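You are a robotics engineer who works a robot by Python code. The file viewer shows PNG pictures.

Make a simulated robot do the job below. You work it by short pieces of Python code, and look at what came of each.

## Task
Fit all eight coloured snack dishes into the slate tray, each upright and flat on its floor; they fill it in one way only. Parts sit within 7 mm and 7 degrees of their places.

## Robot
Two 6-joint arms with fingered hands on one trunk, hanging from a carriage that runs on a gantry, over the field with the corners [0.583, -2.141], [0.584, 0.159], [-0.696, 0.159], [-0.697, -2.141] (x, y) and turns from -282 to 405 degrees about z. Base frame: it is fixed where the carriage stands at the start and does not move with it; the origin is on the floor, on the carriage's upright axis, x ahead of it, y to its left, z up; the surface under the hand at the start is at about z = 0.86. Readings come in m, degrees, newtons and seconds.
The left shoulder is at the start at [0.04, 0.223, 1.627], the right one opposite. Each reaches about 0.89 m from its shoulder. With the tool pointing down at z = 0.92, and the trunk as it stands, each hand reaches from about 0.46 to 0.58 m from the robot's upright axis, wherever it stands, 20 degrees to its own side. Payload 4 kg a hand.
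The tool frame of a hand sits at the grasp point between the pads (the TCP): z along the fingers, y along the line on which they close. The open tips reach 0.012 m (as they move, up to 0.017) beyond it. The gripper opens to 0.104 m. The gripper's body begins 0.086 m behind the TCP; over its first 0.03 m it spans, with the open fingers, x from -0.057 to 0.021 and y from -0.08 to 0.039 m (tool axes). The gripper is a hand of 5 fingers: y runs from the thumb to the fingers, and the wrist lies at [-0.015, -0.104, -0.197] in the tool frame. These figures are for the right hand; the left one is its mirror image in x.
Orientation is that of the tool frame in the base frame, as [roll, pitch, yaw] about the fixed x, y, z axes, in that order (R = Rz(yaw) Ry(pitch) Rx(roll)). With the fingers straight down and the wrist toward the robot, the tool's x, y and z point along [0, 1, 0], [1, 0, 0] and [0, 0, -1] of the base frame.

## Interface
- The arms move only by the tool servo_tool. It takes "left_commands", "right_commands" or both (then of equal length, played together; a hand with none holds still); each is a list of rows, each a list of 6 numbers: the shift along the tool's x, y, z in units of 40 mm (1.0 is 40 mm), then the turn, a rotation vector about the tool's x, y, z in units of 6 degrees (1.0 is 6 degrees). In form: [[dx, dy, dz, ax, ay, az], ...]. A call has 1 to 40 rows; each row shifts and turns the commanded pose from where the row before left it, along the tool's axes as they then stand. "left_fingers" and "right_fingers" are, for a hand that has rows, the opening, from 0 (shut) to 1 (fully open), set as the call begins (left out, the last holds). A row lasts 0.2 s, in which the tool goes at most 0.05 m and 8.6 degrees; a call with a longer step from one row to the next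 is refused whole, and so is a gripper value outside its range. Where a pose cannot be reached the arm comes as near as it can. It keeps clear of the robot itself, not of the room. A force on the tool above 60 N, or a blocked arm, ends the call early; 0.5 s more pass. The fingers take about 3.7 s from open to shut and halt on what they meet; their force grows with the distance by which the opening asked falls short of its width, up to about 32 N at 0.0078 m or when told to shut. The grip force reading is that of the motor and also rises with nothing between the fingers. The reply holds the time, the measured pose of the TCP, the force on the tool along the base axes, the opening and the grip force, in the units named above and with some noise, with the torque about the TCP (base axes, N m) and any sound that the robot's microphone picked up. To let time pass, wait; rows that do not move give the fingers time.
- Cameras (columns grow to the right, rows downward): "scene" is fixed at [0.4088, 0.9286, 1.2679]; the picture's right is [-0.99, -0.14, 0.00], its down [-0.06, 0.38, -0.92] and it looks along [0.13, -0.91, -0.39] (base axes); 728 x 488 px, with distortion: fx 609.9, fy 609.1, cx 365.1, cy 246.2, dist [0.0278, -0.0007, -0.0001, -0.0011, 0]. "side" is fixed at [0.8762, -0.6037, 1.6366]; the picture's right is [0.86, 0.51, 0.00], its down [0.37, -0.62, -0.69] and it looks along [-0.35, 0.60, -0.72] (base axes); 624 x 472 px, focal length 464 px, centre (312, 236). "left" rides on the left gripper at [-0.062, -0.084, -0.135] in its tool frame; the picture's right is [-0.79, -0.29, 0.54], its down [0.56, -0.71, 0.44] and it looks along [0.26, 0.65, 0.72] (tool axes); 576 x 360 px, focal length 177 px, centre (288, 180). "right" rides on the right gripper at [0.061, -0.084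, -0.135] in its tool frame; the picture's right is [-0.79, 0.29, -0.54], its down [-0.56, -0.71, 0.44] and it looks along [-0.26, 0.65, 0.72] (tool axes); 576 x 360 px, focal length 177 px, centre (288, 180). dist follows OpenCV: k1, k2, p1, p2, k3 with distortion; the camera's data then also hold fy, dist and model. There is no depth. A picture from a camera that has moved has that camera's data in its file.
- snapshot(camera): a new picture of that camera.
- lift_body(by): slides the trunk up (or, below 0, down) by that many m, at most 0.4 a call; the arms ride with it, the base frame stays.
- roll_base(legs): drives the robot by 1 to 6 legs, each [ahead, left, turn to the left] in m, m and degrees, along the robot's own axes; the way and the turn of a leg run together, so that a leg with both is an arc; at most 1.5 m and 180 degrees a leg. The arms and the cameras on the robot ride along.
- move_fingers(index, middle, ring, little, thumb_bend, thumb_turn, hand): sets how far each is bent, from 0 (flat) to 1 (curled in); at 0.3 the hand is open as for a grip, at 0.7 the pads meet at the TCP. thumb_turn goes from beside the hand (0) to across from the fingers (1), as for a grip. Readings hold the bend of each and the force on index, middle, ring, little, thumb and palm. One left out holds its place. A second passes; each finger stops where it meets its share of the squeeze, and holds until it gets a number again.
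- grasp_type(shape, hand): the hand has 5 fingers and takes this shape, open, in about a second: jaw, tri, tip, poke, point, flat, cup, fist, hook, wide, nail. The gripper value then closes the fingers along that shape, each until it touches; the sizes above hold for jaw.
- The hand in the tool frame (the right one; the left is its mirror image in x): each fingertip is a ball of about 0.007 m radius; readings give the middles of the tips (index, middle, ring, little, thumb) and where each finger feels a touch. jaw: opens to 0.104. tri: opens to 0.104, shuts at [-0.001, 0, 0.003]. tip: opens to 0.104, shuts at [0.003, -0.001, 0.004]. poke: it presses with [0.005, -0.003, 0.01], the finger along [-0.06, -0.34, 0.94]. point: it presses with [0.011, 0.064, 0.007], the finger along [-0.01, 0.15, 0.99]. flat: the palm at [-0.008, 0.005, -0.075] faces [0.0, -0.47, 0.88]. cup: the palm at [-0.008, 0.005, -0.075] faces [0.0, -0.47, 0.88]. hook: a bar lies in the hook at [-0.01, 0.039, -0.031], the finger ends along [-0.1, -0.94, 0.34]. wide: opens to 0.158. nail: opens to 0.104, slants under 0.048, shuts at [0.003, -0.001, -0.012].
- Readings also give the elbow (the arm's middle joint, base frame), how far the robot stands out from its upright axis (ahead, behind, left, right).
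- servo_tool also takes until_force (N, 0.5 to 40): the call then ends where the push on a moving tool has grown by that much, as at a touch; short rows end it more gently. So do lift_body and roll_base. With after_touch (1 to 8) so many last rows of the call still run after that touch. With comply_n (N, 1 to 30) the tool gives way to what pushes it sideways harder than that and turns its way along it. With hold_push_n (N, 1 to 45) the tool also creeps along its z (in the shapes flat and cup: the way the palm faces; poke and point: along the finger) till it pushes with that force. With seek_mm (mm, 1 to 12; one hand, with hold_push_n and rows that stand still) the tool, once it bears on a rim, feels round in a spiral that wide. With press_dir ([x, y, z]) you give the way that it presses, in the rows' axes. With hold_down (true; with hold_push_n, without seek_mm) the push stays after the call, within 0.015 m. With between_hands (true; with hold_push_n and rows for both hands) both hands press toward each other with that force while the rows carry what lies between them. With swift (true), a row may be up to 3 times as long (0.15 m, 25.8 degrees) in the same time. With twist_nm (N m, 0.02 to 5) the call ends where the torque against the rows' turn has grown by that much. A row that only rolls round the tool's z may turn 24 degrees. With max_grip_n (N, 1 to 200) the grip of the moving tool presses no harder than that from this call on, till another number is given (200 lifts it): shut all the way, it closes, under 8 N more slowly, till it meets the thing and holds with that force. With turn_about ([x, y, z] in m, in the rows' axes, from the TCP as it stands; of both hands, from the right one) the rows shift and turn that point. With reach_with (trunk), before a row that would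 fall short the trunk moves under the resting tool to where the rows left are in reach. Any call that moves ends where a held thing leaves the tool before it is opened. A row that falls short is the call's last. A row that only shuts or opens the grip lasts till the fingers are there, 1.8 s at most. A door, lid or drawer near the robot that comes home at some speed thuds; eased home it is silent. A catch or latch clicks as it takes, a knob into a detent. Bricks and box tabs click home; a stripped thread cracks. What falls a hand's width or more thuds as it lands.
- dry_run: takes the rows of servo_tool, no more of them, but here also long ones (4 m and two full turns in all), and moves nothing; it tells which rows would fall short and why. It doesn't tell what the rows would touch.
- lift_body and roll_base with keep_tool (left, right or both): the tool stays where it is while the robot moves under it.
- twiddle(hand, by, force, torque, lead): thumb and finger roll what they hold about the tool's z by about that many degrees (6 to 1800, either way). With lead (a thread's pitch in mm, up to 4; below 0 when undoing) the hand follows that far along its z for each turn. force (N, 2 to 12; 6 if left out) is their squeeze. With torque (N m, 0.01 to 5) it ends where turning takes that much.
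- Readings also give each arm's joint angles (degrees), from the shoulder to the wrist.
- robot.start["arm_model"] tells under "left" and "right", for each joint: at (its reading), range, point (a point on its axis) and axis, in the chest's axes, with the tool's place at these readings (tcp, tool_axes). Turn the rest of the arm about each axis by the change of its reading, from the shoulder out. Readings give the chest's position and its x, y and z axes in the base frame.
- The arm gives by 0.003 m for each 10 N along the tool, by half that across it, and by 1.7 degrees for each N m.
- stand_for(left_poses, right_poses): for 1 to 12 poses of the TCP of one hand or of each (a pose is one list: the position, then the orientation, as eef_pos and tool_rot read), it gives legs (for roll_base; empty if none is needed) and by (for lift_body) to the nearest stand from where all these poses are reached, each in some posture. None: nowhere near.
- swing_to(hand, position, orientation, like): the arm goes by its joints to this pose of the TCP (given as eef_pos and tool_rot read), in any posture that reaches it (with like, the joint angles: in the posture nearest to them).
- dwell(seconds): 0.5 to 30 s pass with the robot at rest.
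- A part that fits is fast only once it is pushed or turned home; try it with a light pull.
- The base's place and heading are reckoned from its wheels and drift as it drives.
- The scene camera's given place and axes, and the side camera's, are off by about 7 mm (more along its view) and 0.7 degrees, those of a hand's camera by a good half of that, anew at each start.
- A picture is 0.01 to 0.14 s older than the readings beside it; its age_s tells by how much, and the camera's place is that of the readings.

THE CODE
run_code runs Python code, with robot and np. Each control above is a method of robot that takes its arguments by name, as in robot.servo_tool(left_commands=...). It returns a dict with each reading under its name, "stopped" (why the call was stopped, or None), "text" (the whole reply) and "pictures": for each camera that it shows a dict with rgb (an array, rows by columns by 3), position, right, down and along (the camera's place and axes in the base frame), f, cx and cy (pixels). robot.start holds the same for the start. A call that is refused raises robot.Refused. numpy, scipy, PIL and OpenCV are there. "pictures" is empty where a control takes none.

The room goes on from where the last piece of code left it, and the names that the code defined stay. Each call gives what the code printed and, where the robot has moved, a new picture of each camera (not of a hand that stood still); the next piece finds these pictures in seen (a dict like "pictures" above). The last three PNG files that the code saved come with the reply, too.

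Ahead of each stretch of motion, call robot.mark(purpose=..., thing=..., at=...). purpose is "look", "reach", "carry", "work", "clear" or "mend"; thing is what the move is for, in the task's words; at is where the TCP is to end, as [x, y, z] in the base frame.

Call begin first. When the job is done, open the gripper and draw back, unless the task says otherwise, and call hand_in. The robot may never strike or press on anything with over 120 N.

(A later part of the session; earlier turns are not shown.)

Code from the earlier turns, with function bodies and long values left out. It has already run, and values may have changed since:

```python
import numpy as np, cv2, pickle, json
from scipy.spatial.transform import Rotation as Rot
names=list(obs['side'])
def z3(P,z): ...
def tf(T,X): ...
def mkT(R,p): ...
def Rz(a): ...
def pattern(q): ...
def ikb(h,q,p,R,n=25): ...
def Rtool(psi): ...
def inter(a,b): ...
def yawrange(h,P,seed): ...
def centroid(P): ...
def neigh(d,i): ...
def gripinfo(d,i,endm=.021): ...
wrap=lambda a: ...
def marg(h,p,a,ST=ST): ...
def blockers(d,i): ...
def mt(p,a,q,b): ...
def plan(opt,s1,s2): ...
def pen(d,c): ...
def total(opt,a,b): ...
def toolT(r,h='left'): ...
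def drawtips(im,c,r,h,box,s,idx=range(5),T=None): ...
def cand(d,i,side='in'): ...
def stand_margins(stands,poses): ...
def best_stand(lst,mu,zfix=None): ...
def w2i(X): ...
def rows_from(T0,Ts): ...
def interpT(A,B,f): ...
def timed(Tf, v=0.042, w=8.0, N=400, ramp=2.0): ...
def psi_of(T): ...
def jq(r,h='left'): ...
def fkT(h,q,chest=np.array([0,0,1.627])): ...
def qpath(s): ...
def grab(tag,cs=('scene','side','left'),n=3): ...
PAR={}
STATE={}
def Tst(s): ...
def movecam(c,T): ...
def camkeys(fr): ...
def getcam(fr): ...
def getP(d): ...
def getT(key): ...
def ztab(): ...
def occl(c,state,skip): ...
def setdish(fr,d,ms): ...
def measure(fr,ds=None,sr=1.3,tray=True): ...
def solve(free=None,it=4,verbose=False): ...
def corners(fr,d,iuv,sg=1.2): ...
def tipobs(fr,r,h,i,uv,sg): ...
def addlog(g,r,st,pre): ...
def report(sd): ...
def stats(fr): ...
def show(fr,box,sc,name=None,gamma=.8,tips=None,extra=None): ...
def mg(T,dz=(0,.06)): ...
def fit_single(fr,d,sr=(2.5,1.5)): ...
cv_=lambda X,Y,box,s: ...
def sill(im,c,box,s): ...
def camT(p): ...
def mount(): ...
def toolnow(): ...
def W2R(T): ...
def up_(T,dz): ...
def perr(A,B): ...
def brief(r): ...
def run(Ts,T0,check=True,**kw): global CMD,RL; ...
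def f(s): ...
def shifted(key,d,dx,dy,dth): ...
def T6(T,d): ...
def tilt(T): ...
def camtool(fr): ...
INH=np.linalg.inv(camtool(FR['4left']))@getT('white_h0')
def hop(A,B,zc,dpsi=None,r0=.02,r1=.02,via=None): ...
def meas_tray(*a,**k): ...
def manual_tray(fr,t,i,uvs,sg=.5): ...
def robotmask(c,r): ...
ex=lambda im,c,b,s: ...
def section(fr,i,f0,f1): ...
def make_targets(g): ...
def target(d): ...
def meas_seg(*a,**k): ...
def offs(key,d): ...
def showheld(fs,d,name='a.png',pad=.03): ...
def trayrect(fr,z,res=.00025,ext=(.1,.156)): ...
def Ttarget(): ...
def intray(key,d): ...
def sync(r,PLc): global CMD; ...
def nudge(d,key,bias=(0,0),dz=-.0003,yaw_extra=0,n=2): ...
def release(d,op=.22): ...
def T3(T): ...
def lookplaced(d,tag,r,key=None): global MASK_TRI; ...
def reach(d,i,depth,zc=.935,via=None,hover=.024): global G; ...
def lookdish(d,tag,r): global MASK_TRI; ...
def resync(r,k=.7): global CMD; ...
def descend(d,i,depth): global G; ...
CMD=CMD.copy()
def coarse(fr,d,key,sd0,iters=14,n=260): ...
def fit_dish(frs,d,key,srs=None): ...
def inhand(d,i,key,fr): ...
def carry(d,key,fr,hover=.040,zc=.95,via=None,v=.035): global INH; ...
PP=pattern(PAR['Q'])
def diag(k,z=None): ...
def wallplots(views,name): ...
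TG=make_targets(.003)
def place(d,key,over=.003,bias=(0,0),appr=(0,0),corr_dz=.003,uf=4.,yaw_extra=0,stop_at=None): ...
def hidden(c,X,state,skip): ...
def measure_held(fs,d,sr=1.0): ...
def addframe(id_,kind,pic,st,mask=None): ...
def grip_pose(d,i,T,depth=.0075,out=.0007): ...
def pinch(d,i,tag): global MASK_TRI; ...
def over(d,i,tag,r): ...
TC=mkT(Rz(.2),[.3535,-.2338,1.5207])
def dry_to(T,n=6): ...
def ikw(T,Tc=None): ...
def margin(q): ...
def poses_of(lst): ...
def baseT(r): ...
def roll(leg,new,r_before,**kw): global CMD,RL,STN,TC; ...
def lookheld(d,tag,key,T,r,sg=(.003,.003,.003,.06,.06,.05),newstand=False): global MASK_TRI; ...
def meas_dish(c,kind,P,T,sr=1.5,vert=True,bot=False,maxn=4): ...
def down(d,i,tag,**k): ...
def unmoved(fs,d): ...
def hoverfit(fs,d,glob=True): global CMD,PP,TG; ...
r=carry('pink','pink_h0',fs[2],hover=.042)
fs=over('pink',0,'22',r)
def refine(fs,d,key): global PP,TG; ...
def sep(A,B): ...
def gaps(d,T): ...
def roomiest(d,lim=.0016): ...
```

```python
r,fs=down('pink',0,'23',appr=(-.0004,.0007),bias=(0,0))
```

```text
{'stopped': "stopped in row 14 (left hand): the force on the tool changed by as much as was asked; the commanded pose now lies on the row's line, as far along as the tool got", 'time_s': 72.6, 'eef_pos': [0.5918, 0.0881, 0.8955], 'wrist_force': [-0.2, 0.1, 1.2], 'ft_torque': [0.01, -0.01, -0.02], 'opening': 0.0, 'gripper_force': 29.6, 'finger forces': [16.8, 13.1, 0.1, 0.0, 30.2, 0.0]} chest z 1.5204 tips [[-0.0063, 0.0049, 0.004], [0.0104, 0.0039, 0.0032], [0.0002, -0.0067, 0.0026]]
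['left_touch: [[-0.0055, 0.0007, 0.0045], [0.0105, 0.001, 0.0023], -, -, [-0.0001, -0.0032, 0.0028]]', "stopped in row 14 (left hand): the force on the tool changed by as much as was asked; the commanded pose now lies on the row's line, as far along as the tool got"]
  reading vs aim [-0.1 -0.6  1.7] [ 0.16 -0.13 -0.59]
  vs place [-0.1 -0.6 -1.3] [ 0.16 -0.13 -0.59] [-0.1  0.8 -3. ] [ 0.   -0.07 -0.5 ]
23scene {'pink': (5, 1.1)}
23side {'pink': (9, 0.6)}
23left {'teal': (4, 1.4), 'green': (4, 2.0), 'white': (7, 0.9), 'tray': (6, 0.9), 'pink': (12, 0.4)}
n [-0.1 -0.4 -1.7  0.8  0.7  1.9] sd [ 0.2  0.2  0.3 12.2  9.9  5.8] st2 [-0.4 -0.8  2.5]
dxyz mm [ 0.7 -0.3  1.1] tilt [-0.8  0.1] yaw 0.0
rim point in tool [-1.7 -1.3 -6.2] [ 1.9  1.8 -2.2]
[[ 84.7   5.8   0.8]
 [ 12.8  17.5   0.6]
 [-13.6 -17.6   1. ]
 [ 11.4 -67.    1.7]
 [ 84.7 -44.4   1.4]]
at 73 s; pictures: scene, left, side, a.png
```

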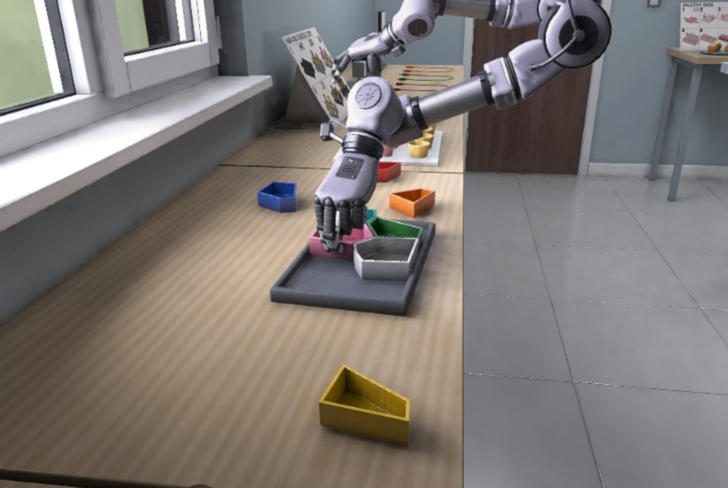

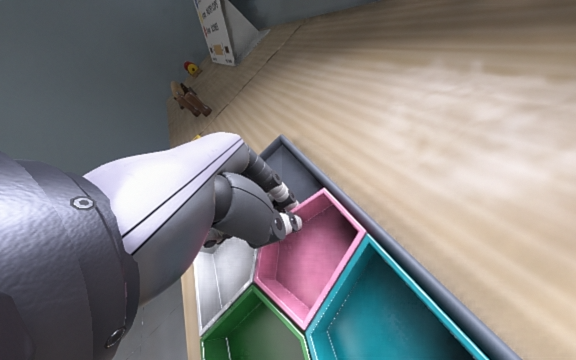

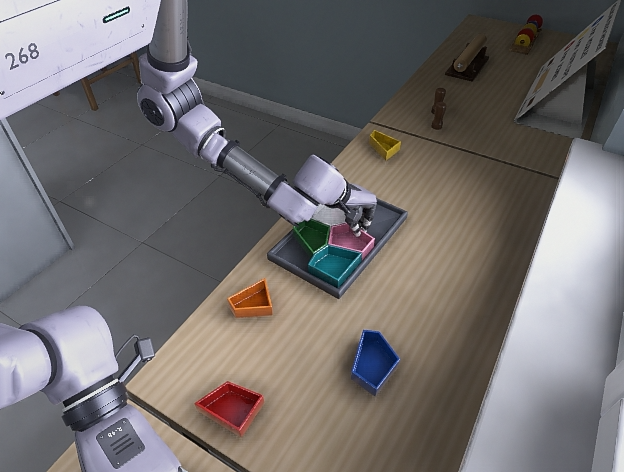

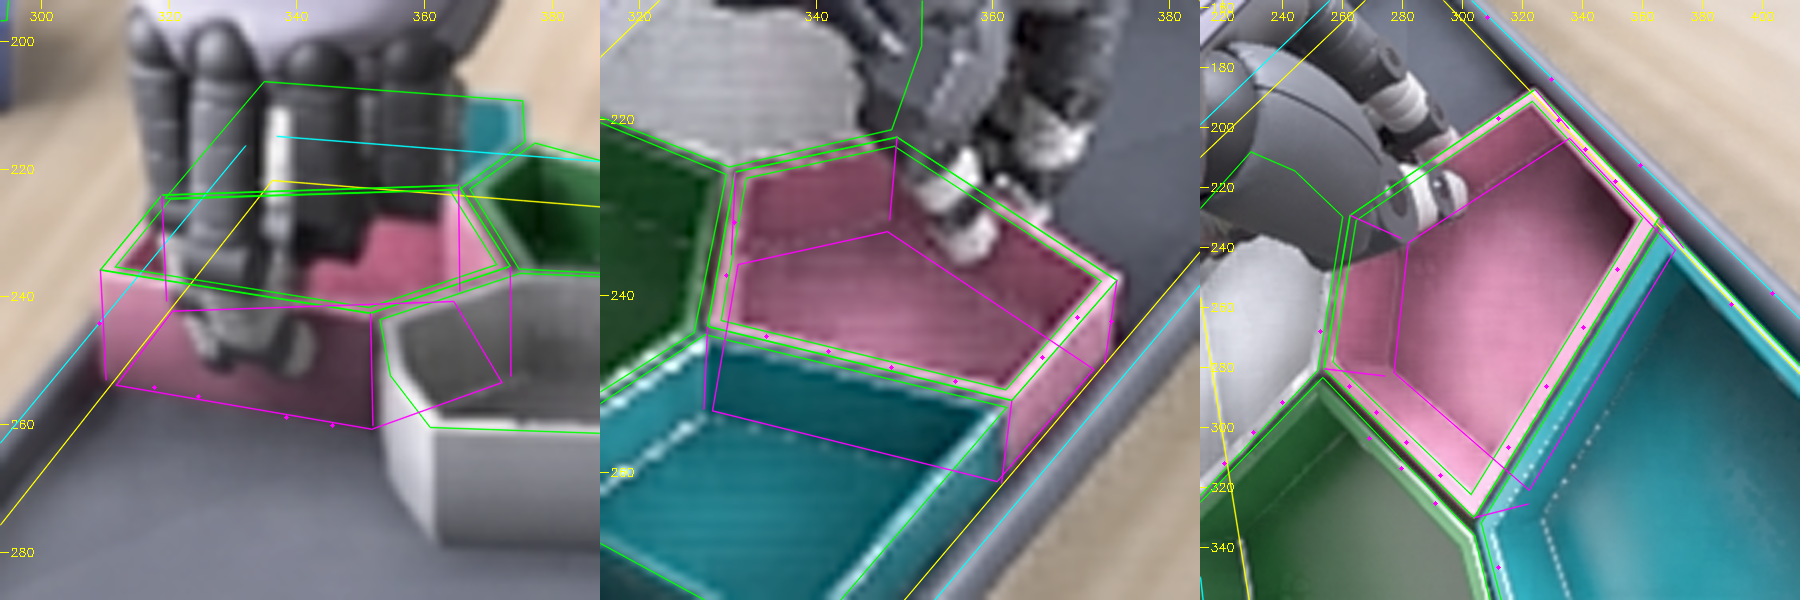

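```python
CMD=up_(CMD,.0012)
r=release('pink'); fs=lookplaced('pink','24',r); unmoved(fs,'yellow')
r=reach('yellow',2,.0085); fs=lookdish('yellow','25',r); hoverfit(fs,'yellow'); show(fs[2],(200,150,450,360),4,'a.png',tips=r,gamma=.8); show(fs[1],(260,175,415,300),8,'b.png')
```

```text
{'stopped': None, 'time_s': 74.2, 'eef_pos': [0.5919, 0.0881, 0.8953], 'wrist_force': [0.9, 0.0, 0.1], 'ft_torque': [-0.04, 0.0, 0.01], 'opening': 0.0232, 'gripper_force': 0.0, 'finger forces': [0.0, 0.0, 0.0, 0.1, 0.1, 0.0]} chest z 1.5204 tips [[-0.0065, 0.0186, 0.0044], [0.0096, 0.0193, 0.0043], [-0.0003, -0.0189, 0.0035]]
['left_mean force: [-0.02, -0.13, 0.25]', 'right_mean force: [0.0, -0.05, 0.19]']
  reading vs aim [ 0.  -0.6 -0.6] [ 0.16 -0.13 -0.59]
24scene {'pink': (1, 1.2)}
24side {'pink': (5, 1.0)}
24left {'teal': (8, 1.3), 'green': (3, 1.3), 'white': (6, 1.0), 'tray': (5, 1.3), 'pink': (12, 1.1)}
dxyz mm [0.3 0.1 0. ] tilt [0. 0.] yaw 0.0
yellow check [(-0.0, 0.1, 0.1, 11.0, 0.3), (0.3, -0.1, -0.2, 4.0, 0.4)]
{'stopped': None, 'time_s': 77.2, 'eef_pos': [0.5009, 0.477, 0.913], 'wrist_force': [0.3, -0.2, -0.1], 'ft_torque': [-0.01, 0.01, 0.03], 'opening': 0.0247, 'gripper_force': 0.0, 'finger forces': [0.0, 0.0, 0.0, 0.0, 0.0, 0.0]} chest z 1.5204 tips [[-0.0073, 0.0201, 0.0038], [0.0096, 0.0194, 0.0037], [0.0002, -0.0208, 0.003]]
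  reading vs aim [3.5 3.5 3.3] [ 0.06 -0.22 -0.49]
cam vs aim [4.3 2.3 1.4] [ 0.13 -0.25 -0.44]
25scene (0.2, 0.1, 0.3, 4.0, 0.0)
25side None
25left (-1.5, -0.9, 0.3, 9.0, 0.7)
n 2647 mad 0.6255423937881461
zr [890.7] +- [0.3]
dim [ 3.  31.2] +- [0.1 0.1]
TR [547.7  78.6 -88.5  85.1 141.6   8.4  21.9  10.2] +- [0.3 0.4 1.2 0.2 0.3 0.2 0.2 0.1]
c_left [-1.1  0.2 -5.1  5.5  1.1  4.9] +- [0.3 0.3 0.3 0.8 0.7 0.8]
st1 [0.1 0.  1.4] +- [0.5 0.5 1.1]
st2 [-0.1 -0.7  1.4] +- [0.5 0.6 1.2]
Q [ 85.9196 141.2469   3.4559]
extent [ 83.9711 138.8443] res 0.09749419460156061
25scene {'pink': (5, 0.8)}
25side {'teal': (15, 1.0), 'green': (9, 1.6), 'white': (10, 0.7), 'pink': (10, 1.1)}
25left {'yellow': (11, 0.5)}
teal dxyz mm [0.6 1.5 0. ] tilt [0. 0.] yaw -0.1
green dxyz mm [1.1 0.4 0. ] tilt [0. 0.] yaw -1.0
white dxyz mm [ 0.2 -0.4  0. ] tilt [0. 0.] yaw 0.5
pink dxyz mm [0.6 0.3 0. ] tilt [0. 0.] yaw 0.0
tool by picture [4.8 3.2 0.7]
at 77 s; pictures: scene, left, side, a.png, b.png
```

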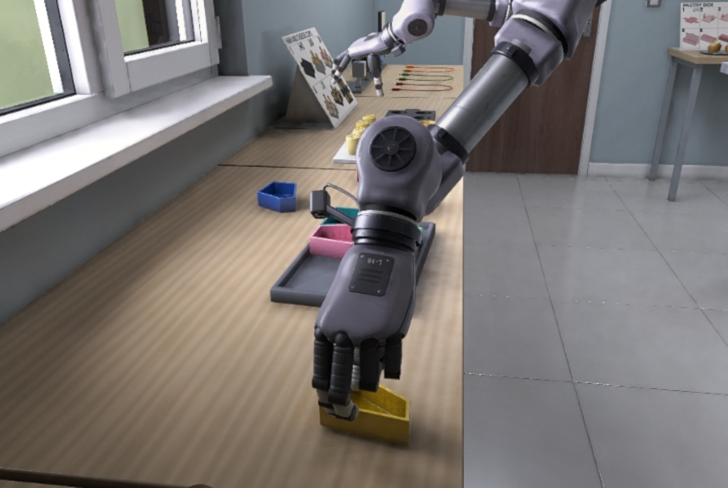

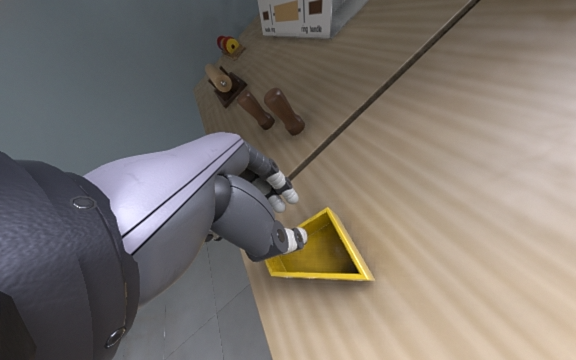

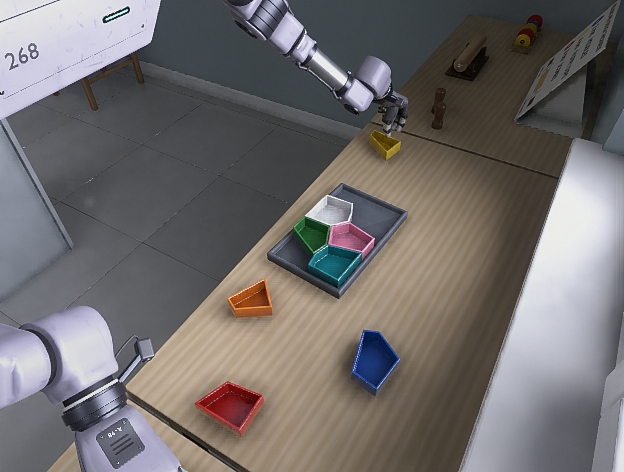

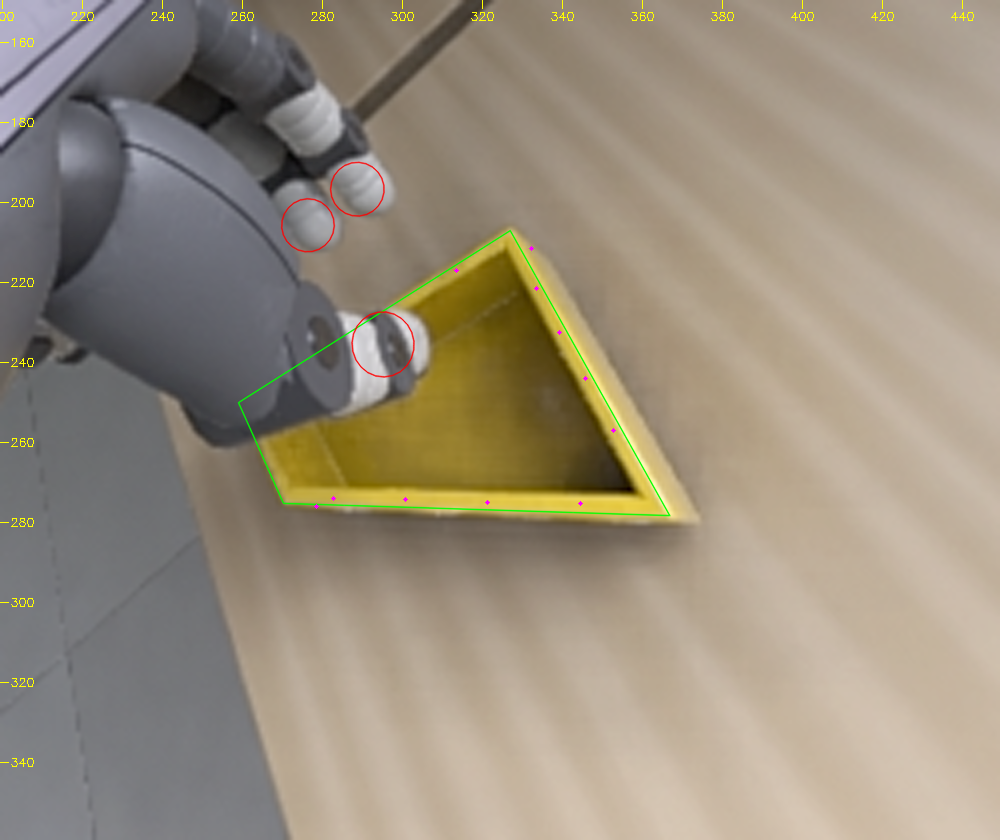

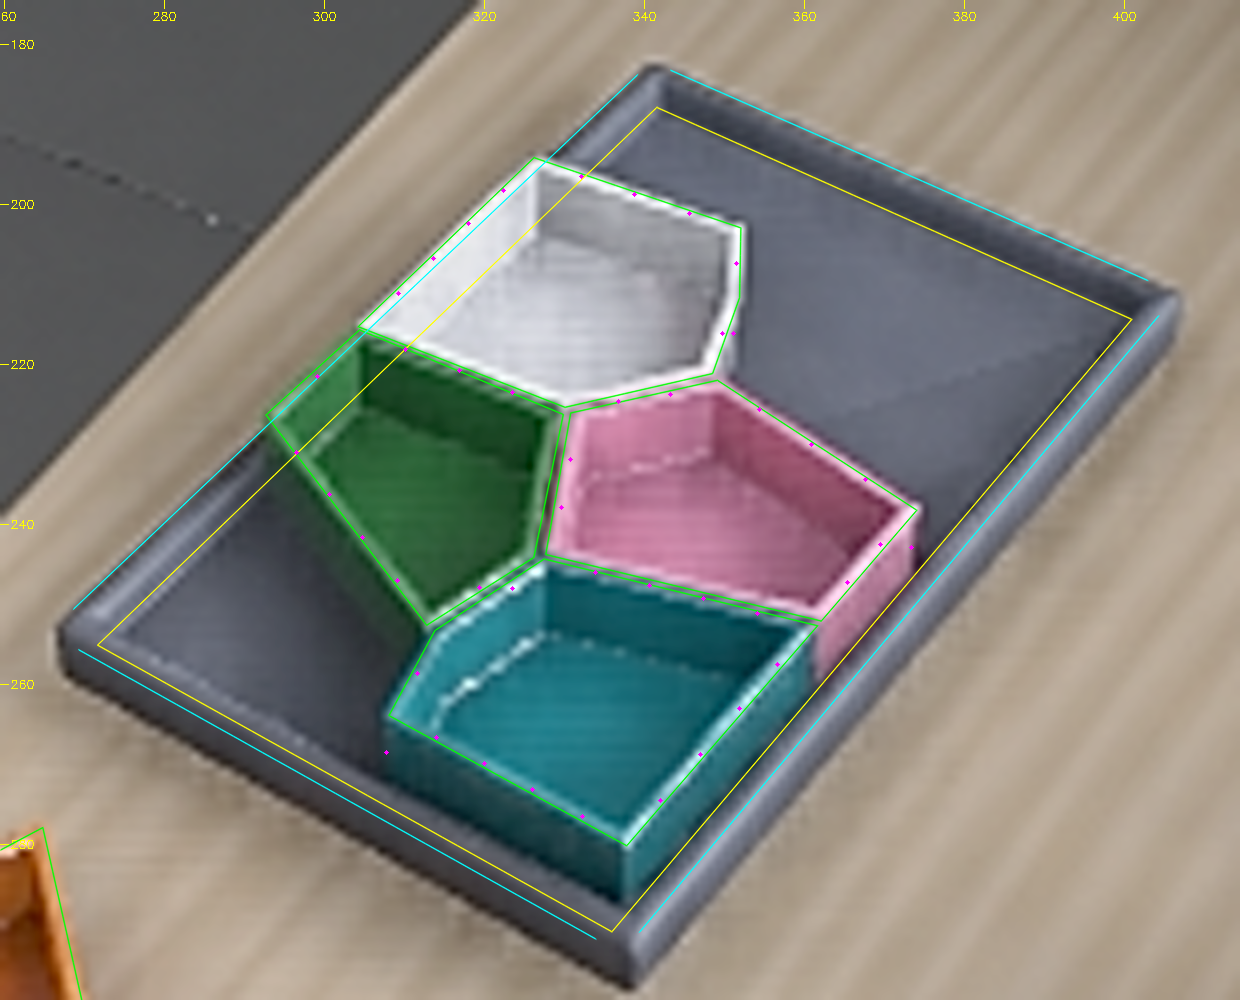

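```python
def syncrot(r,k=.75):
    global CMD
    e=np.radians(perr(toolT(r),CMD)[1]+perr(toolnow(),CMD)[1])/2; CMD=mkT(Rot.from_rotvec(k*e).as_matrix()@CMD[:3,:3],CMD[:3,3])
syncrot(r); CMD[:3,3]+=[.0018,.0012,.0008]
r=descend('yellow',2,.0085); fs=pinch('yellow',2,'26')
r=carry('yellow','yellow_h0',fs[2],hover=.042,zc=.95); fs=over('yellow',2,'27',r)
refine(fs,'yellow','yellow_h1'); ap=roomiest('yellow'); show(fs[2],(210,140,490,360),5,'b.png')
```

```text
{'stopped': None, 'time_s': 78.2, 'eef_pos': [0.4973, 0.4716, 0.8858], 'wrist_force': [0.4, -1.0, 0.4], 'ft_torque': [0.0, 0.0, 0.02], 'opening': 0.0247, 'gripper_force': 0.0, 'finger forces': [0.0, 0.0, 0.0, 0.0, 0.0, 0.0]} chest z 1.5204 tips [[-0.0073, 0.0201, 0.0038], [0.0096, 0.0194, 0.0037], [0.0002, -0.0208, 0.003]]
  reading vs aim [ 0.7 -1.7  0.1] [ 0.18 -0.14 -0.16]
{'stopped': None, 'time_s': 79.7, 'eef_pos': [0.4972, 0.4717, 0.8857], 'wrist_force': [-0.6, -0.3, 0.2], 'ft_torque': [-0.01, -0.02, 0.01], 'opening': 0.0016, 'gripper_force': 32.1, 'finger forces': [11.5, 10.0, 0.0, 0.1, 21.8, 0.0]} chest z 1.5204 tips [[-0.0061, 0.0057, 0.0026], [0.0103, 0.0061, 0.0028], [0.0001, -0.0067, 0.0014]]
['left_mean force: [0.05, 0.38, 0.18]', 'left_touch: [[-0.0059, 0.0019, 0.0032], [0.01, 0.0011, 0.0024], -, -, [0.0, -0.0026, 0.002]]', 'right_mean force: [0.12, 0.02, 0.16]']
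  reading vs aim [ 0.6 -1.6 -0. ] [ 0.18 -0.14 -0.16]
{'stopped': None, 'time_s': 80.7, 'eef_pos': [0.4975, 0.4718, 0.8858], 'wrist_force': [-0.1, 0.6, -0.3], 'ft_torque': [0.03, -0.03, 0.0], 'opening': 0.0001, 'gripper_force': 29.1, 'finger forces': [15.5, 13.4, 0.1, 0.0, 29.0, 0.1]} chest z 1.5204 tips [[-0.0061, 0.0057, 0.0026], [0.0093, 0.0046, 0.0024], [0.0001, -0.0067, 0.0014]]
['left_mean force: [-0.16, 0.04, 0.0]', 'left_touch: [[-0.0061, 0.0024, 0.0032], [0.0109, 0.0001, 0.0034], -, -, [0.0001, -0.0024, 0.0012]]', 'right_mean force: [0.12, -0.32, 0.14]']
moved by pinch [ 1.9 -1.9  0.3 -8.5  5.9 89.8]
rim point in tool [ 0.2 -1.6 -7.4] [ 0.7  0.5 -5.2]
Traceback (most recent call last):
  File "code57", line 7, in <module>
    r=carry('yellow','yellow_h0',fs[2],hover=.042,zc=.95); fs=over('yellow',2,'27',r)
  File "code41", line 33, in carry
    return run(timed(hop(CMD,Hv,zc,r0=.025,via=via),v=v),CMD)
  File "code26", line 19, in run
    t=robot.dry_run(left_commands=rows)['text']; assert t.startswith('every row'),t
                                                        ~~~~~~~~~~~~^^^^^^^^^^^^^
AssertionError: left hand would fall short: row 9, 10, 11, 12, 13, 14, 15, 16, 17, 18, 19, 20, 21, 22, 23, 24, 25, 26 (row 9: joint 6 at its end (1 is at the shoulder); short by 0.01 m and 4.0 degrees; another posture of the arm reaches the last pose; with reach_with the robot looks for a place from which the rows are in reach)
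left fingertips at the last pose, as now bent (base frame): [[0.48, -0.062, 0.932], [0.496, -0.064, 0.932], [0.516, -0.048, 0.991], [0.531, -0.05, 0.996], [0.489, -0.05, 0.933]]
at 81 s; pictures: scene, left, side
```

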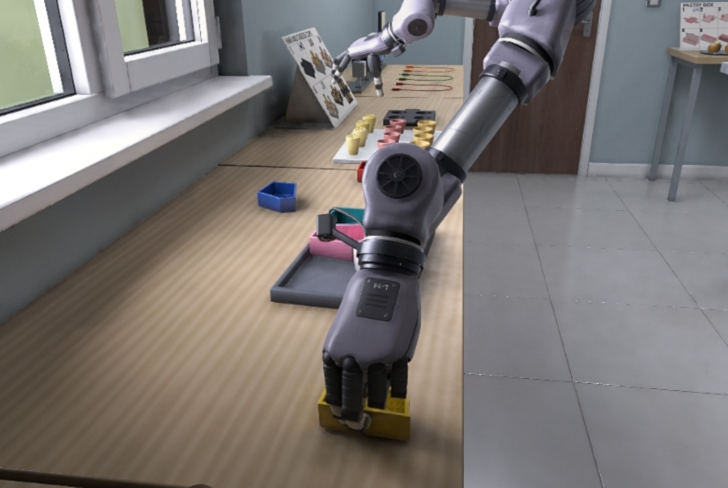

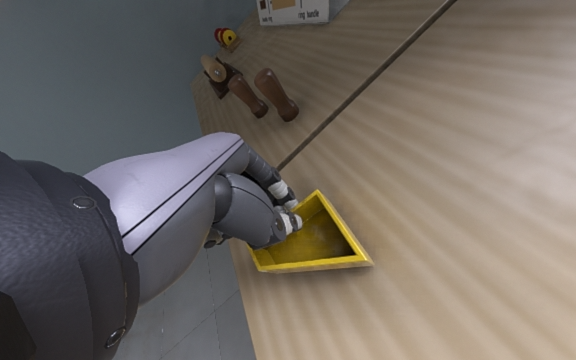

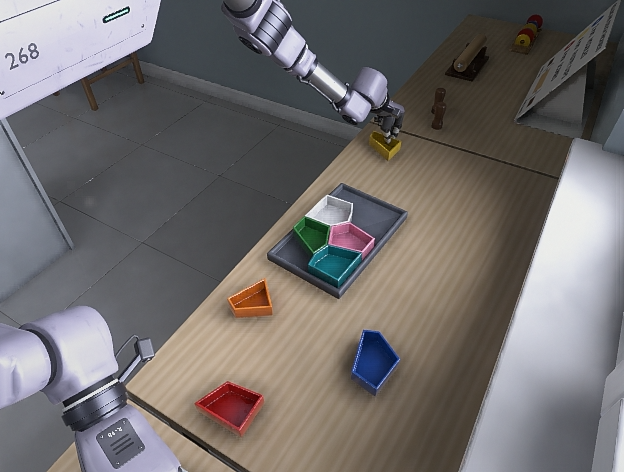

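```python
def track(Ts,q0=None,Tc=None):
    Tc=TC if Tc is None else Tc; q=(jq(RL) if q0 is None else q0)[None]; out=[]
    for T in Ts:
        L=np.linalg.inv(Tc)@T; q,e,sv,_=ikb('left',q,L[None,:3,3],L[None,:3,:3],12); out.append(np.r_[np.degrees(q[0]),e[0]*1000,sv[0]*400,psi_of(T)])
    return np.array(out)
PL=W2R(target('yellow')@np.linalg.inv(INH)); Hv=mkT(Rtool(psi_of(PL)),PL[:3,3]+[0,0,.042])
Ts=timed(hop(CMD,Hv,.95,r0=.025),v=.035); print(np.c_[track(Ts).round(),np.array([T[:3,3] for T in Ts]).round(3)])
for via in ((.05,0),(.1,0),(.15,0)):
    Ts=timed(hop(CMD,Hv,.95,r0=.025,via=via),v=.035); t=track(Ts); print(via,len(Ts),t[:,6].max().round(1),t[:,7].min().round(1),abs(np.diff(t[:,:6],axis=0)).max(0).round(),robot.dry_run(left_commands=rows_from(CMD,Ts))['text'].split('\n')[0][:200])
```

```text
[[ -18.      44.      49.       9.     -28.      87.       0.      22.      79.       0.497    0.473    0.894]
 [ -26.      48.      59.      11.     -32.      92.       0.      25.      79.       0.497    0.473    0.92 ]
 [ -36.      53.      69.       9.     -31.      98.       0.      24.      74.       0.496    0.457    0.943]
 [ -43.      55.      73.       3.     -27.     103.       0.      21.      66.       0.496    0.433    0.948]
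 [ -47.      55.      76.      -6.     -22.     108.       0.      16.      58.       0.496    0.41     0.95 ]
 [ -51.      56.      77.     -17.     -17.     114.       0.      11.      50.       0.495    0.387    0.95 ]
 [ -54.      57.      76.     -37.     -12.     129.       0.       5.      42.       0.495    0.363    0.95 ]
 [ -56.      63.      74.     -77.      -8.     168.       0.       4.      34.       0.495    0.34     0.95 ]
 [ -58.      66.      76.     -97.      -8.     172.      61.       6.      26.       0.495    0.317    0.95 ]
 [ -59.      69.      78.    -110.      -9.     172.     101.       8.      18.       0.494    0.293    0.95 ]
 [ -60.      71.      81.    -121.     -10.     172.     125.       9.      10.       0.494    0.27     0.95 ]
 [ -60.      72.      84.    -131.     -10.     172.     144.       9.       2.       0.494    0.247    0.95 ]
 [ -60.      73.      88.    -141.      -9.     172.     163.       9.      -6.       0.493    0.223    0.95 ]
 [ -60.      74.      92.    -152.      -8.     172.     189.       8.     -14.       0.493    0.2      0.95 ]
 [ -60.      75.      98.    -164.      -6.     172.     217.       6.     -21.       0.493    0.177    0.95 ]
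 [ -60.      77.     104.    -164.      -3.     172.     196.       4.     -29.       0.493    0.154    0.95 ]
 [ -62.      80.     109.    -164.      -1.     172.     181.       3.     -37.       0.492    0.13     0.95 ]
 [ -63.      83.     114.    -164.      -0.     172.     169.       2.     -45.       0.492    0.107    0.95 ]
 [ -65.      87.     118.    -164.       0.     172.     160.       2.     -53.       0.492    0.084    0.95 ]
 [ -66.      91.     122.    -164.       0.     172.     152.       1.     -61.       0.491    0.06     0.95 ]
 [ -66.      95.     124.    -164.       0.     172.     149.       1.     -69.       0.491    0.037    0.95 ]
 [ -66.      99.     126.    -164.      -0.     172.     146.       1.     -77.       0.491    0.014    0.95 ]
 [ -66.     102.     127.    -164.      -1.     172.     146.       1.     -85.       0.49    -0.01     0.949]
 [ -66.     139.     110.     -96.     -30.     134.     308.      21.     -93.       0.49    -0.033    0.947]
 [ -66.     144.     112.     -94.     -28.     132.     304.      20.     -99.       0.49    -0.051    0.942]
 [ -66.     146.     112.     -93.     -29.     131.     314.      20.    -100.       0.49    -0.055    0.936]]
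(0.05, 0) 26 1.2 0.0 [ 9.  5. 10. 10.  7. 13.] left hand would fall short: row 10 (row 10: the arm can't take that pose from this posture; short by 0.011 m and 4.0 degrees; another posture of the arm reaches the last pose; with reach_with the robo
(0.1, 0) 26 0.0 14.6 [ 8.  6. 10. 10.  8. 15.] every row is in reach
(0.15, 0) 26 0.0 20.7 [ 7.  6.  9.  8.  7. 13.] every row is in reach
at 81 s; pictures: scene, side
```

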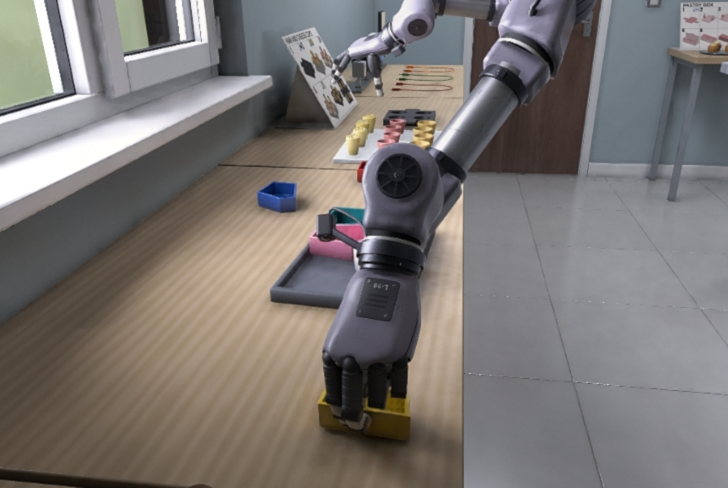

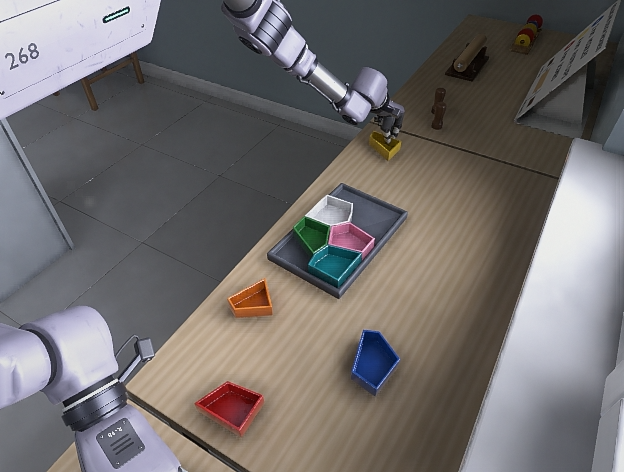

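```python
r=carry('yellow','yellow_h0',fs[2],hover=.042,zc=.95,via=(.11,0)); syncrot(r); resync(r,.7); fs=over('yellow',2,'27',r)
refine(fs,'yellow','yellow_h1'); ap=roomiest('yellow'); show(fs[2],(190,140,450,360),5,'b.png')
```

```text
{'stopped': None, 'time_s': 86.4, 'eef_pos': [0.4865, -0.0552, 0.9346], 'wrist_force': [0.5, 0.5, -0.3], 'ft_torque': [0.0, 0.02, -0.04], 'opening': 0.0001, 'gripper_force': 29.0, 'finger forces': [15.9, 13.1, 0.0, 0.0, 29.0, 0.1]} chest z 1.5204 tips [[-0.0061, 0.0057, 0.0026], [0.0097, 0.0037, 0.0025], [-0.0011, -0.0077, 0.0019]]
['left_touch: [[-0.0066, 0.0019, 0.0031], [0.0087, 0.0006, 0.0024], -, -, [0.0002, -0.003, 0.0017]]']
  reading vs aim [-3.4 -0.2 -0.9] [ 0.23  0.16 -0.31]
27scene {'yellow': (13, 0.4)}
27side {'yellow': (2, 1.2)}
27left {'teal': (7, 1.0), 'green': (7, 2.0), 'pink': (2, 0.3), 'blue': (1, 2.0), 'orange': (3, 0.6), 'tray': (1, 0.5), 'yellow': (9, 0.5)}
n [-0.1 -0.1 -0.3  0.8 -1.   1. ] sd [ 0.2  0.2  0.3 11.3 10.1  4.7] st2 [-0.1 -0.7  1.4]
dxyz mm [-3.2 -0.9 38.4] tilt [-0.2 -0.9] yaw 2.0
rim point in tool [ 0.4 -1.3 -6. ] [-0.3  1.2 -7.5]
extent [ 84.0036 138.8685] res 0.10605730918096523
27left {'teal': (5, 0.7), 'green': (8, 2.0), 'pink': (2, 0.3), 'blue': (1, 2.3), 'orange': (3, 3.9), 'yellow': (9, 0.5), 'tray': (1, 0.3)}
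c_left [-1.1  0.2 -5.2  5.5  0.9  5. ] n [-0.2 -0.  -0.   0.8 -0.7  1.1]
yellow dxyz mm [-3.  -1.  38.3] tilt [-0.2 -0.9] yaw 1.9
teal dxyz mm [0.6 1.6 0. ] tilt [0. 0.] yaw -0.1
green dxyz mm [1.1 0.3 0. ] tilt [0. 0.] yaw -0.8
white dxyz mm [ 0.2 -0.4  0. ] tilt [0. 0.] yaw 0.5
pink dxyz mm [0.6 0.3 0. ] tilt [0. 0.] yaw 0.2
nominal {'-x': 1.03, '-y': 1.37, 'teal': 3.75, 'green': 3.09} best [1.  0.4] {'-x': 1.99, '-y': 1.86, 'teal': 2.7, 'green': 2.26}
at 86 s; pictures: scene, left, side, a.png, b.png
```

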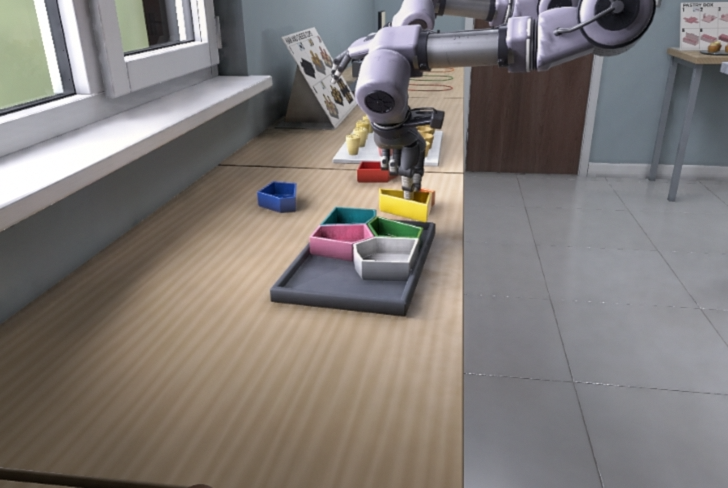

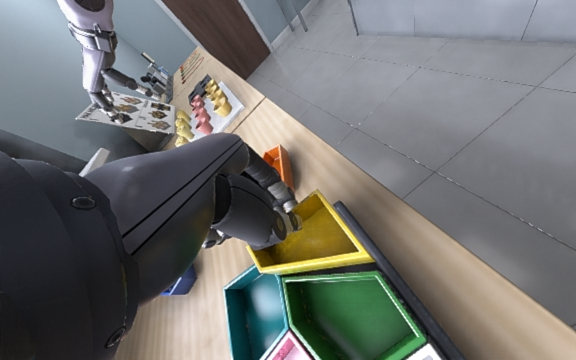

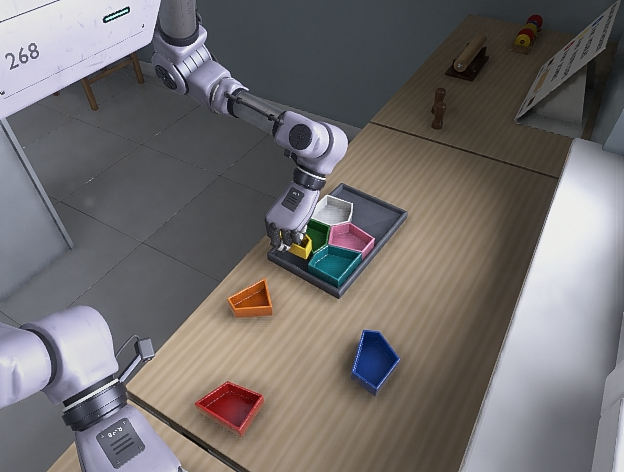

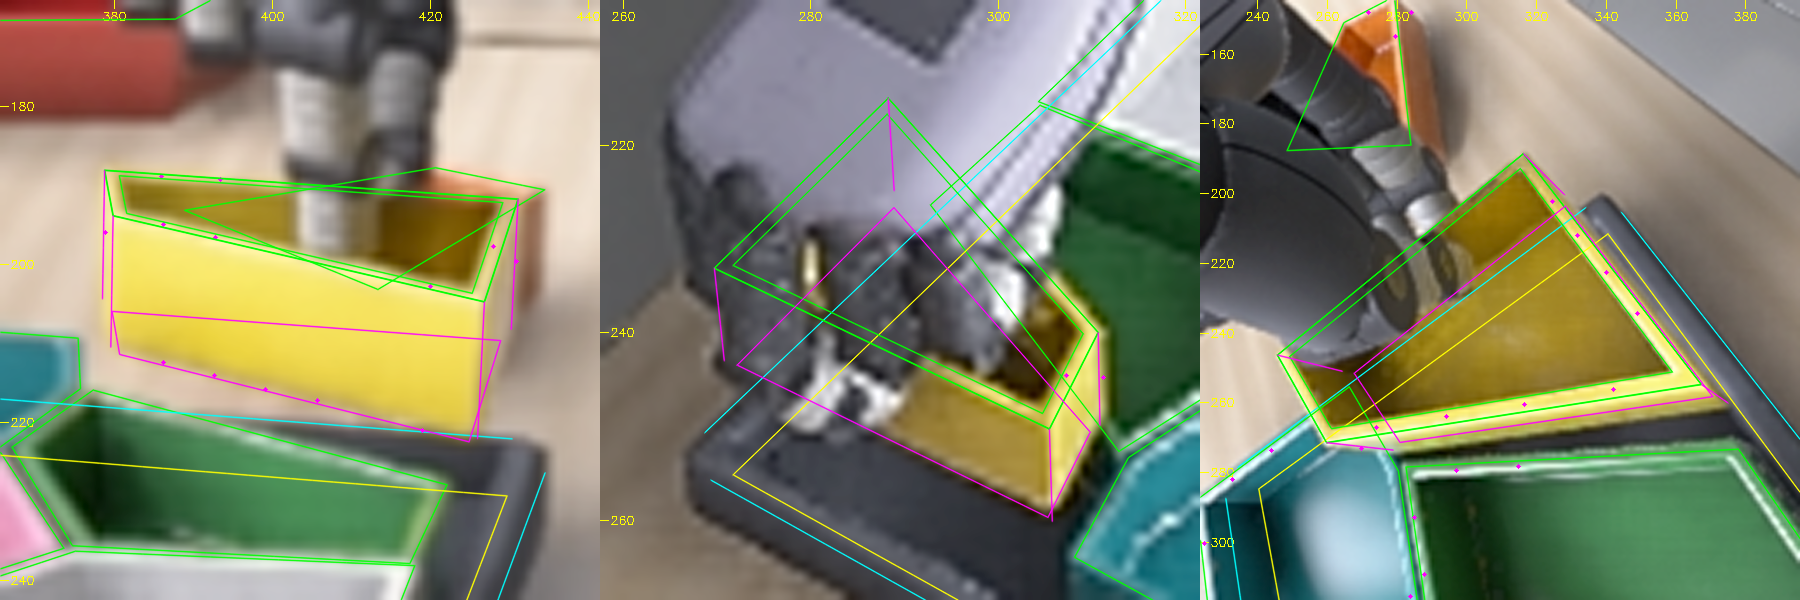

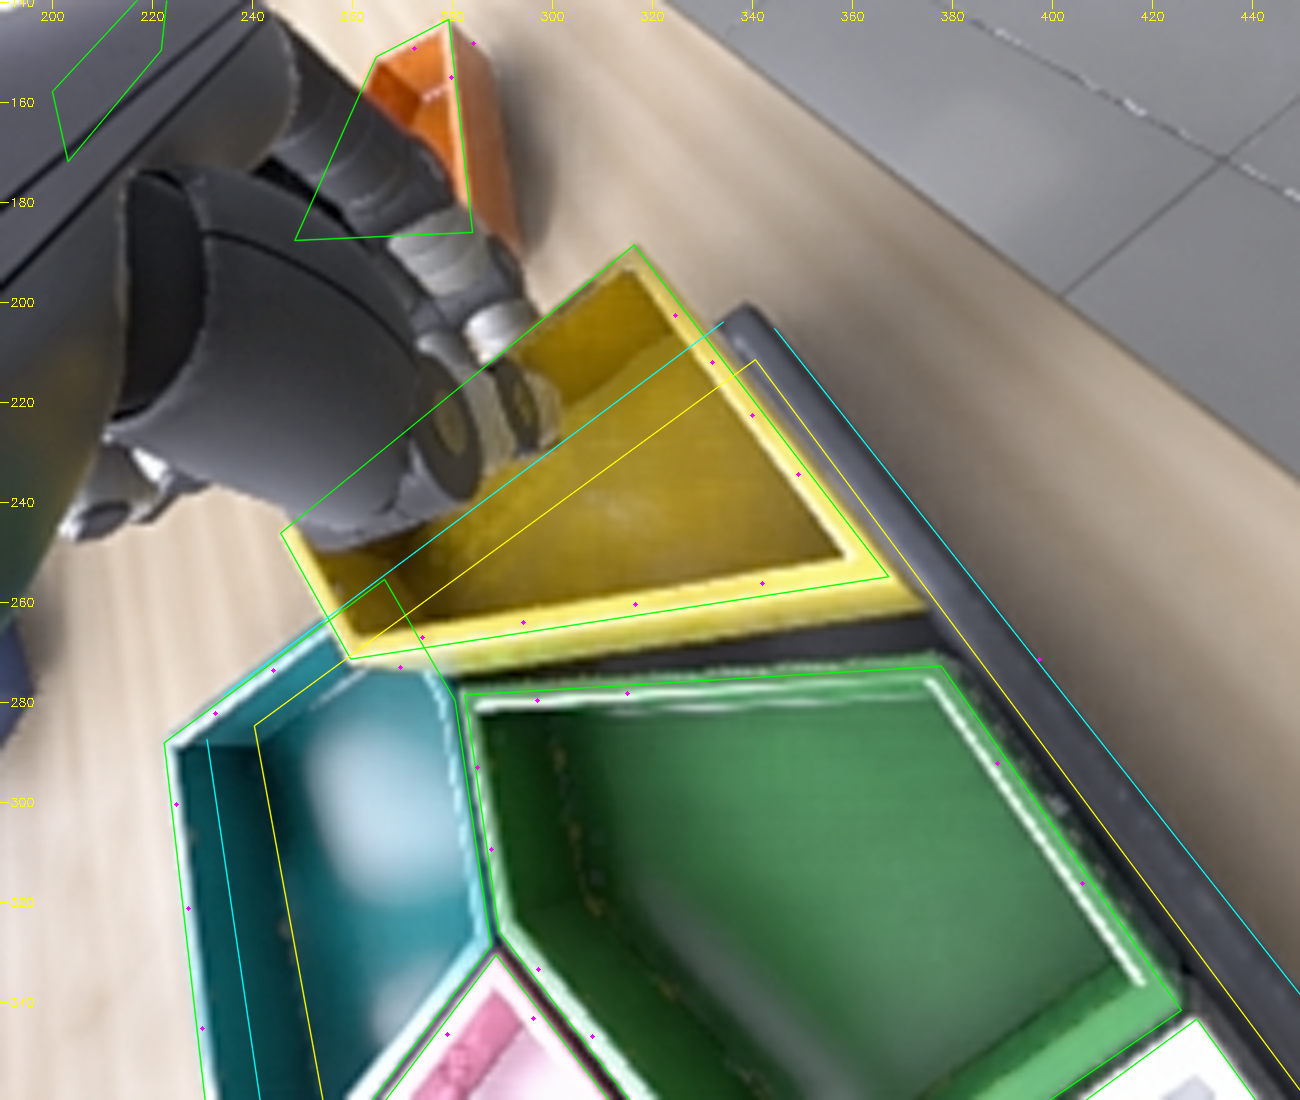

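```python
r,fs=down('yellow',2,'28',appr=(0,0),bias=(.0007,.0001))
```

```text
{'stopped': "stopped in row 14 (left hand): the force on the tool changed by as much as was asked; the commanded pose now lies on the row's line, as far along as the tool got", 'time_s': 89.7, 'eef_pos': [0.4911, -0.0551, 0.895], 'wrist_force': [0.5, -0.1, 1.9], 'ft_torque': [-0.01, 0.02, 0.02], 'opening': 0.0001, 'gripper_force': 29.4, 'finger forces': [16.3, 13.2, 0.0, 0.1, 29.7, 0.0]} chest z 1.5204 tips [[-0.0061, 0.0057, 0.0026], [0.0097, 0.0037, 0.0025], [-0.0011, -0.0077, 0.0019]]
['left_touch: [[-0.0062, 0.002, 0.0026], [0.0093, 0.0, 0.003], -, -, [0.0004, -0.0028, 0.0016]]', "stopped in row 14 (left hand): the force on the tool changed by as much as was asked; the commanded pose now lies on the row's line, as far along as the tool got"]
  reading vs aim [ 0.4 -1.   2.1] [ 0.12 -0.06 -0.02]
  vs place [ 0.4 -1.  -0.9] [ 0.12 -0.06 -0.02] [ 2.  -1.1 -1.6] [ 0.17 -0.04  0.01]
28scene {'yellow': (2, 0.1)}
28side {'yellow': (1, 0.6)}
28left {'teal': (6, 0.3), 'green': (5, 2.6), 'orange': (3, 1.2), 'tray': (2, 0.1), 'yellow': (9, 0.1)}
n [ 0.4 -1.   0.   2.1 -0.   0.3] sd [ 0.2  0.4  0.8 36.3 20.4  5.1] st2 [-0.  -0.7  1.1]
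dxyz mm [ 1.7 -0.4  0. ] tilt [ 0.6 -0.2] yaw -0.1
rim point in tool [ 0.  -2.1 -6. ] [ 0.3  1.2 -7.3]
[[   1.3 -108.8    0.2]
 [ -82.1  -71.7    0.4]
 [ -82.2 -138.7   -0.3]
 [   8.6 -138.8   -0.1]]
at 90 s; pictures: scene, left, side, a.png
```

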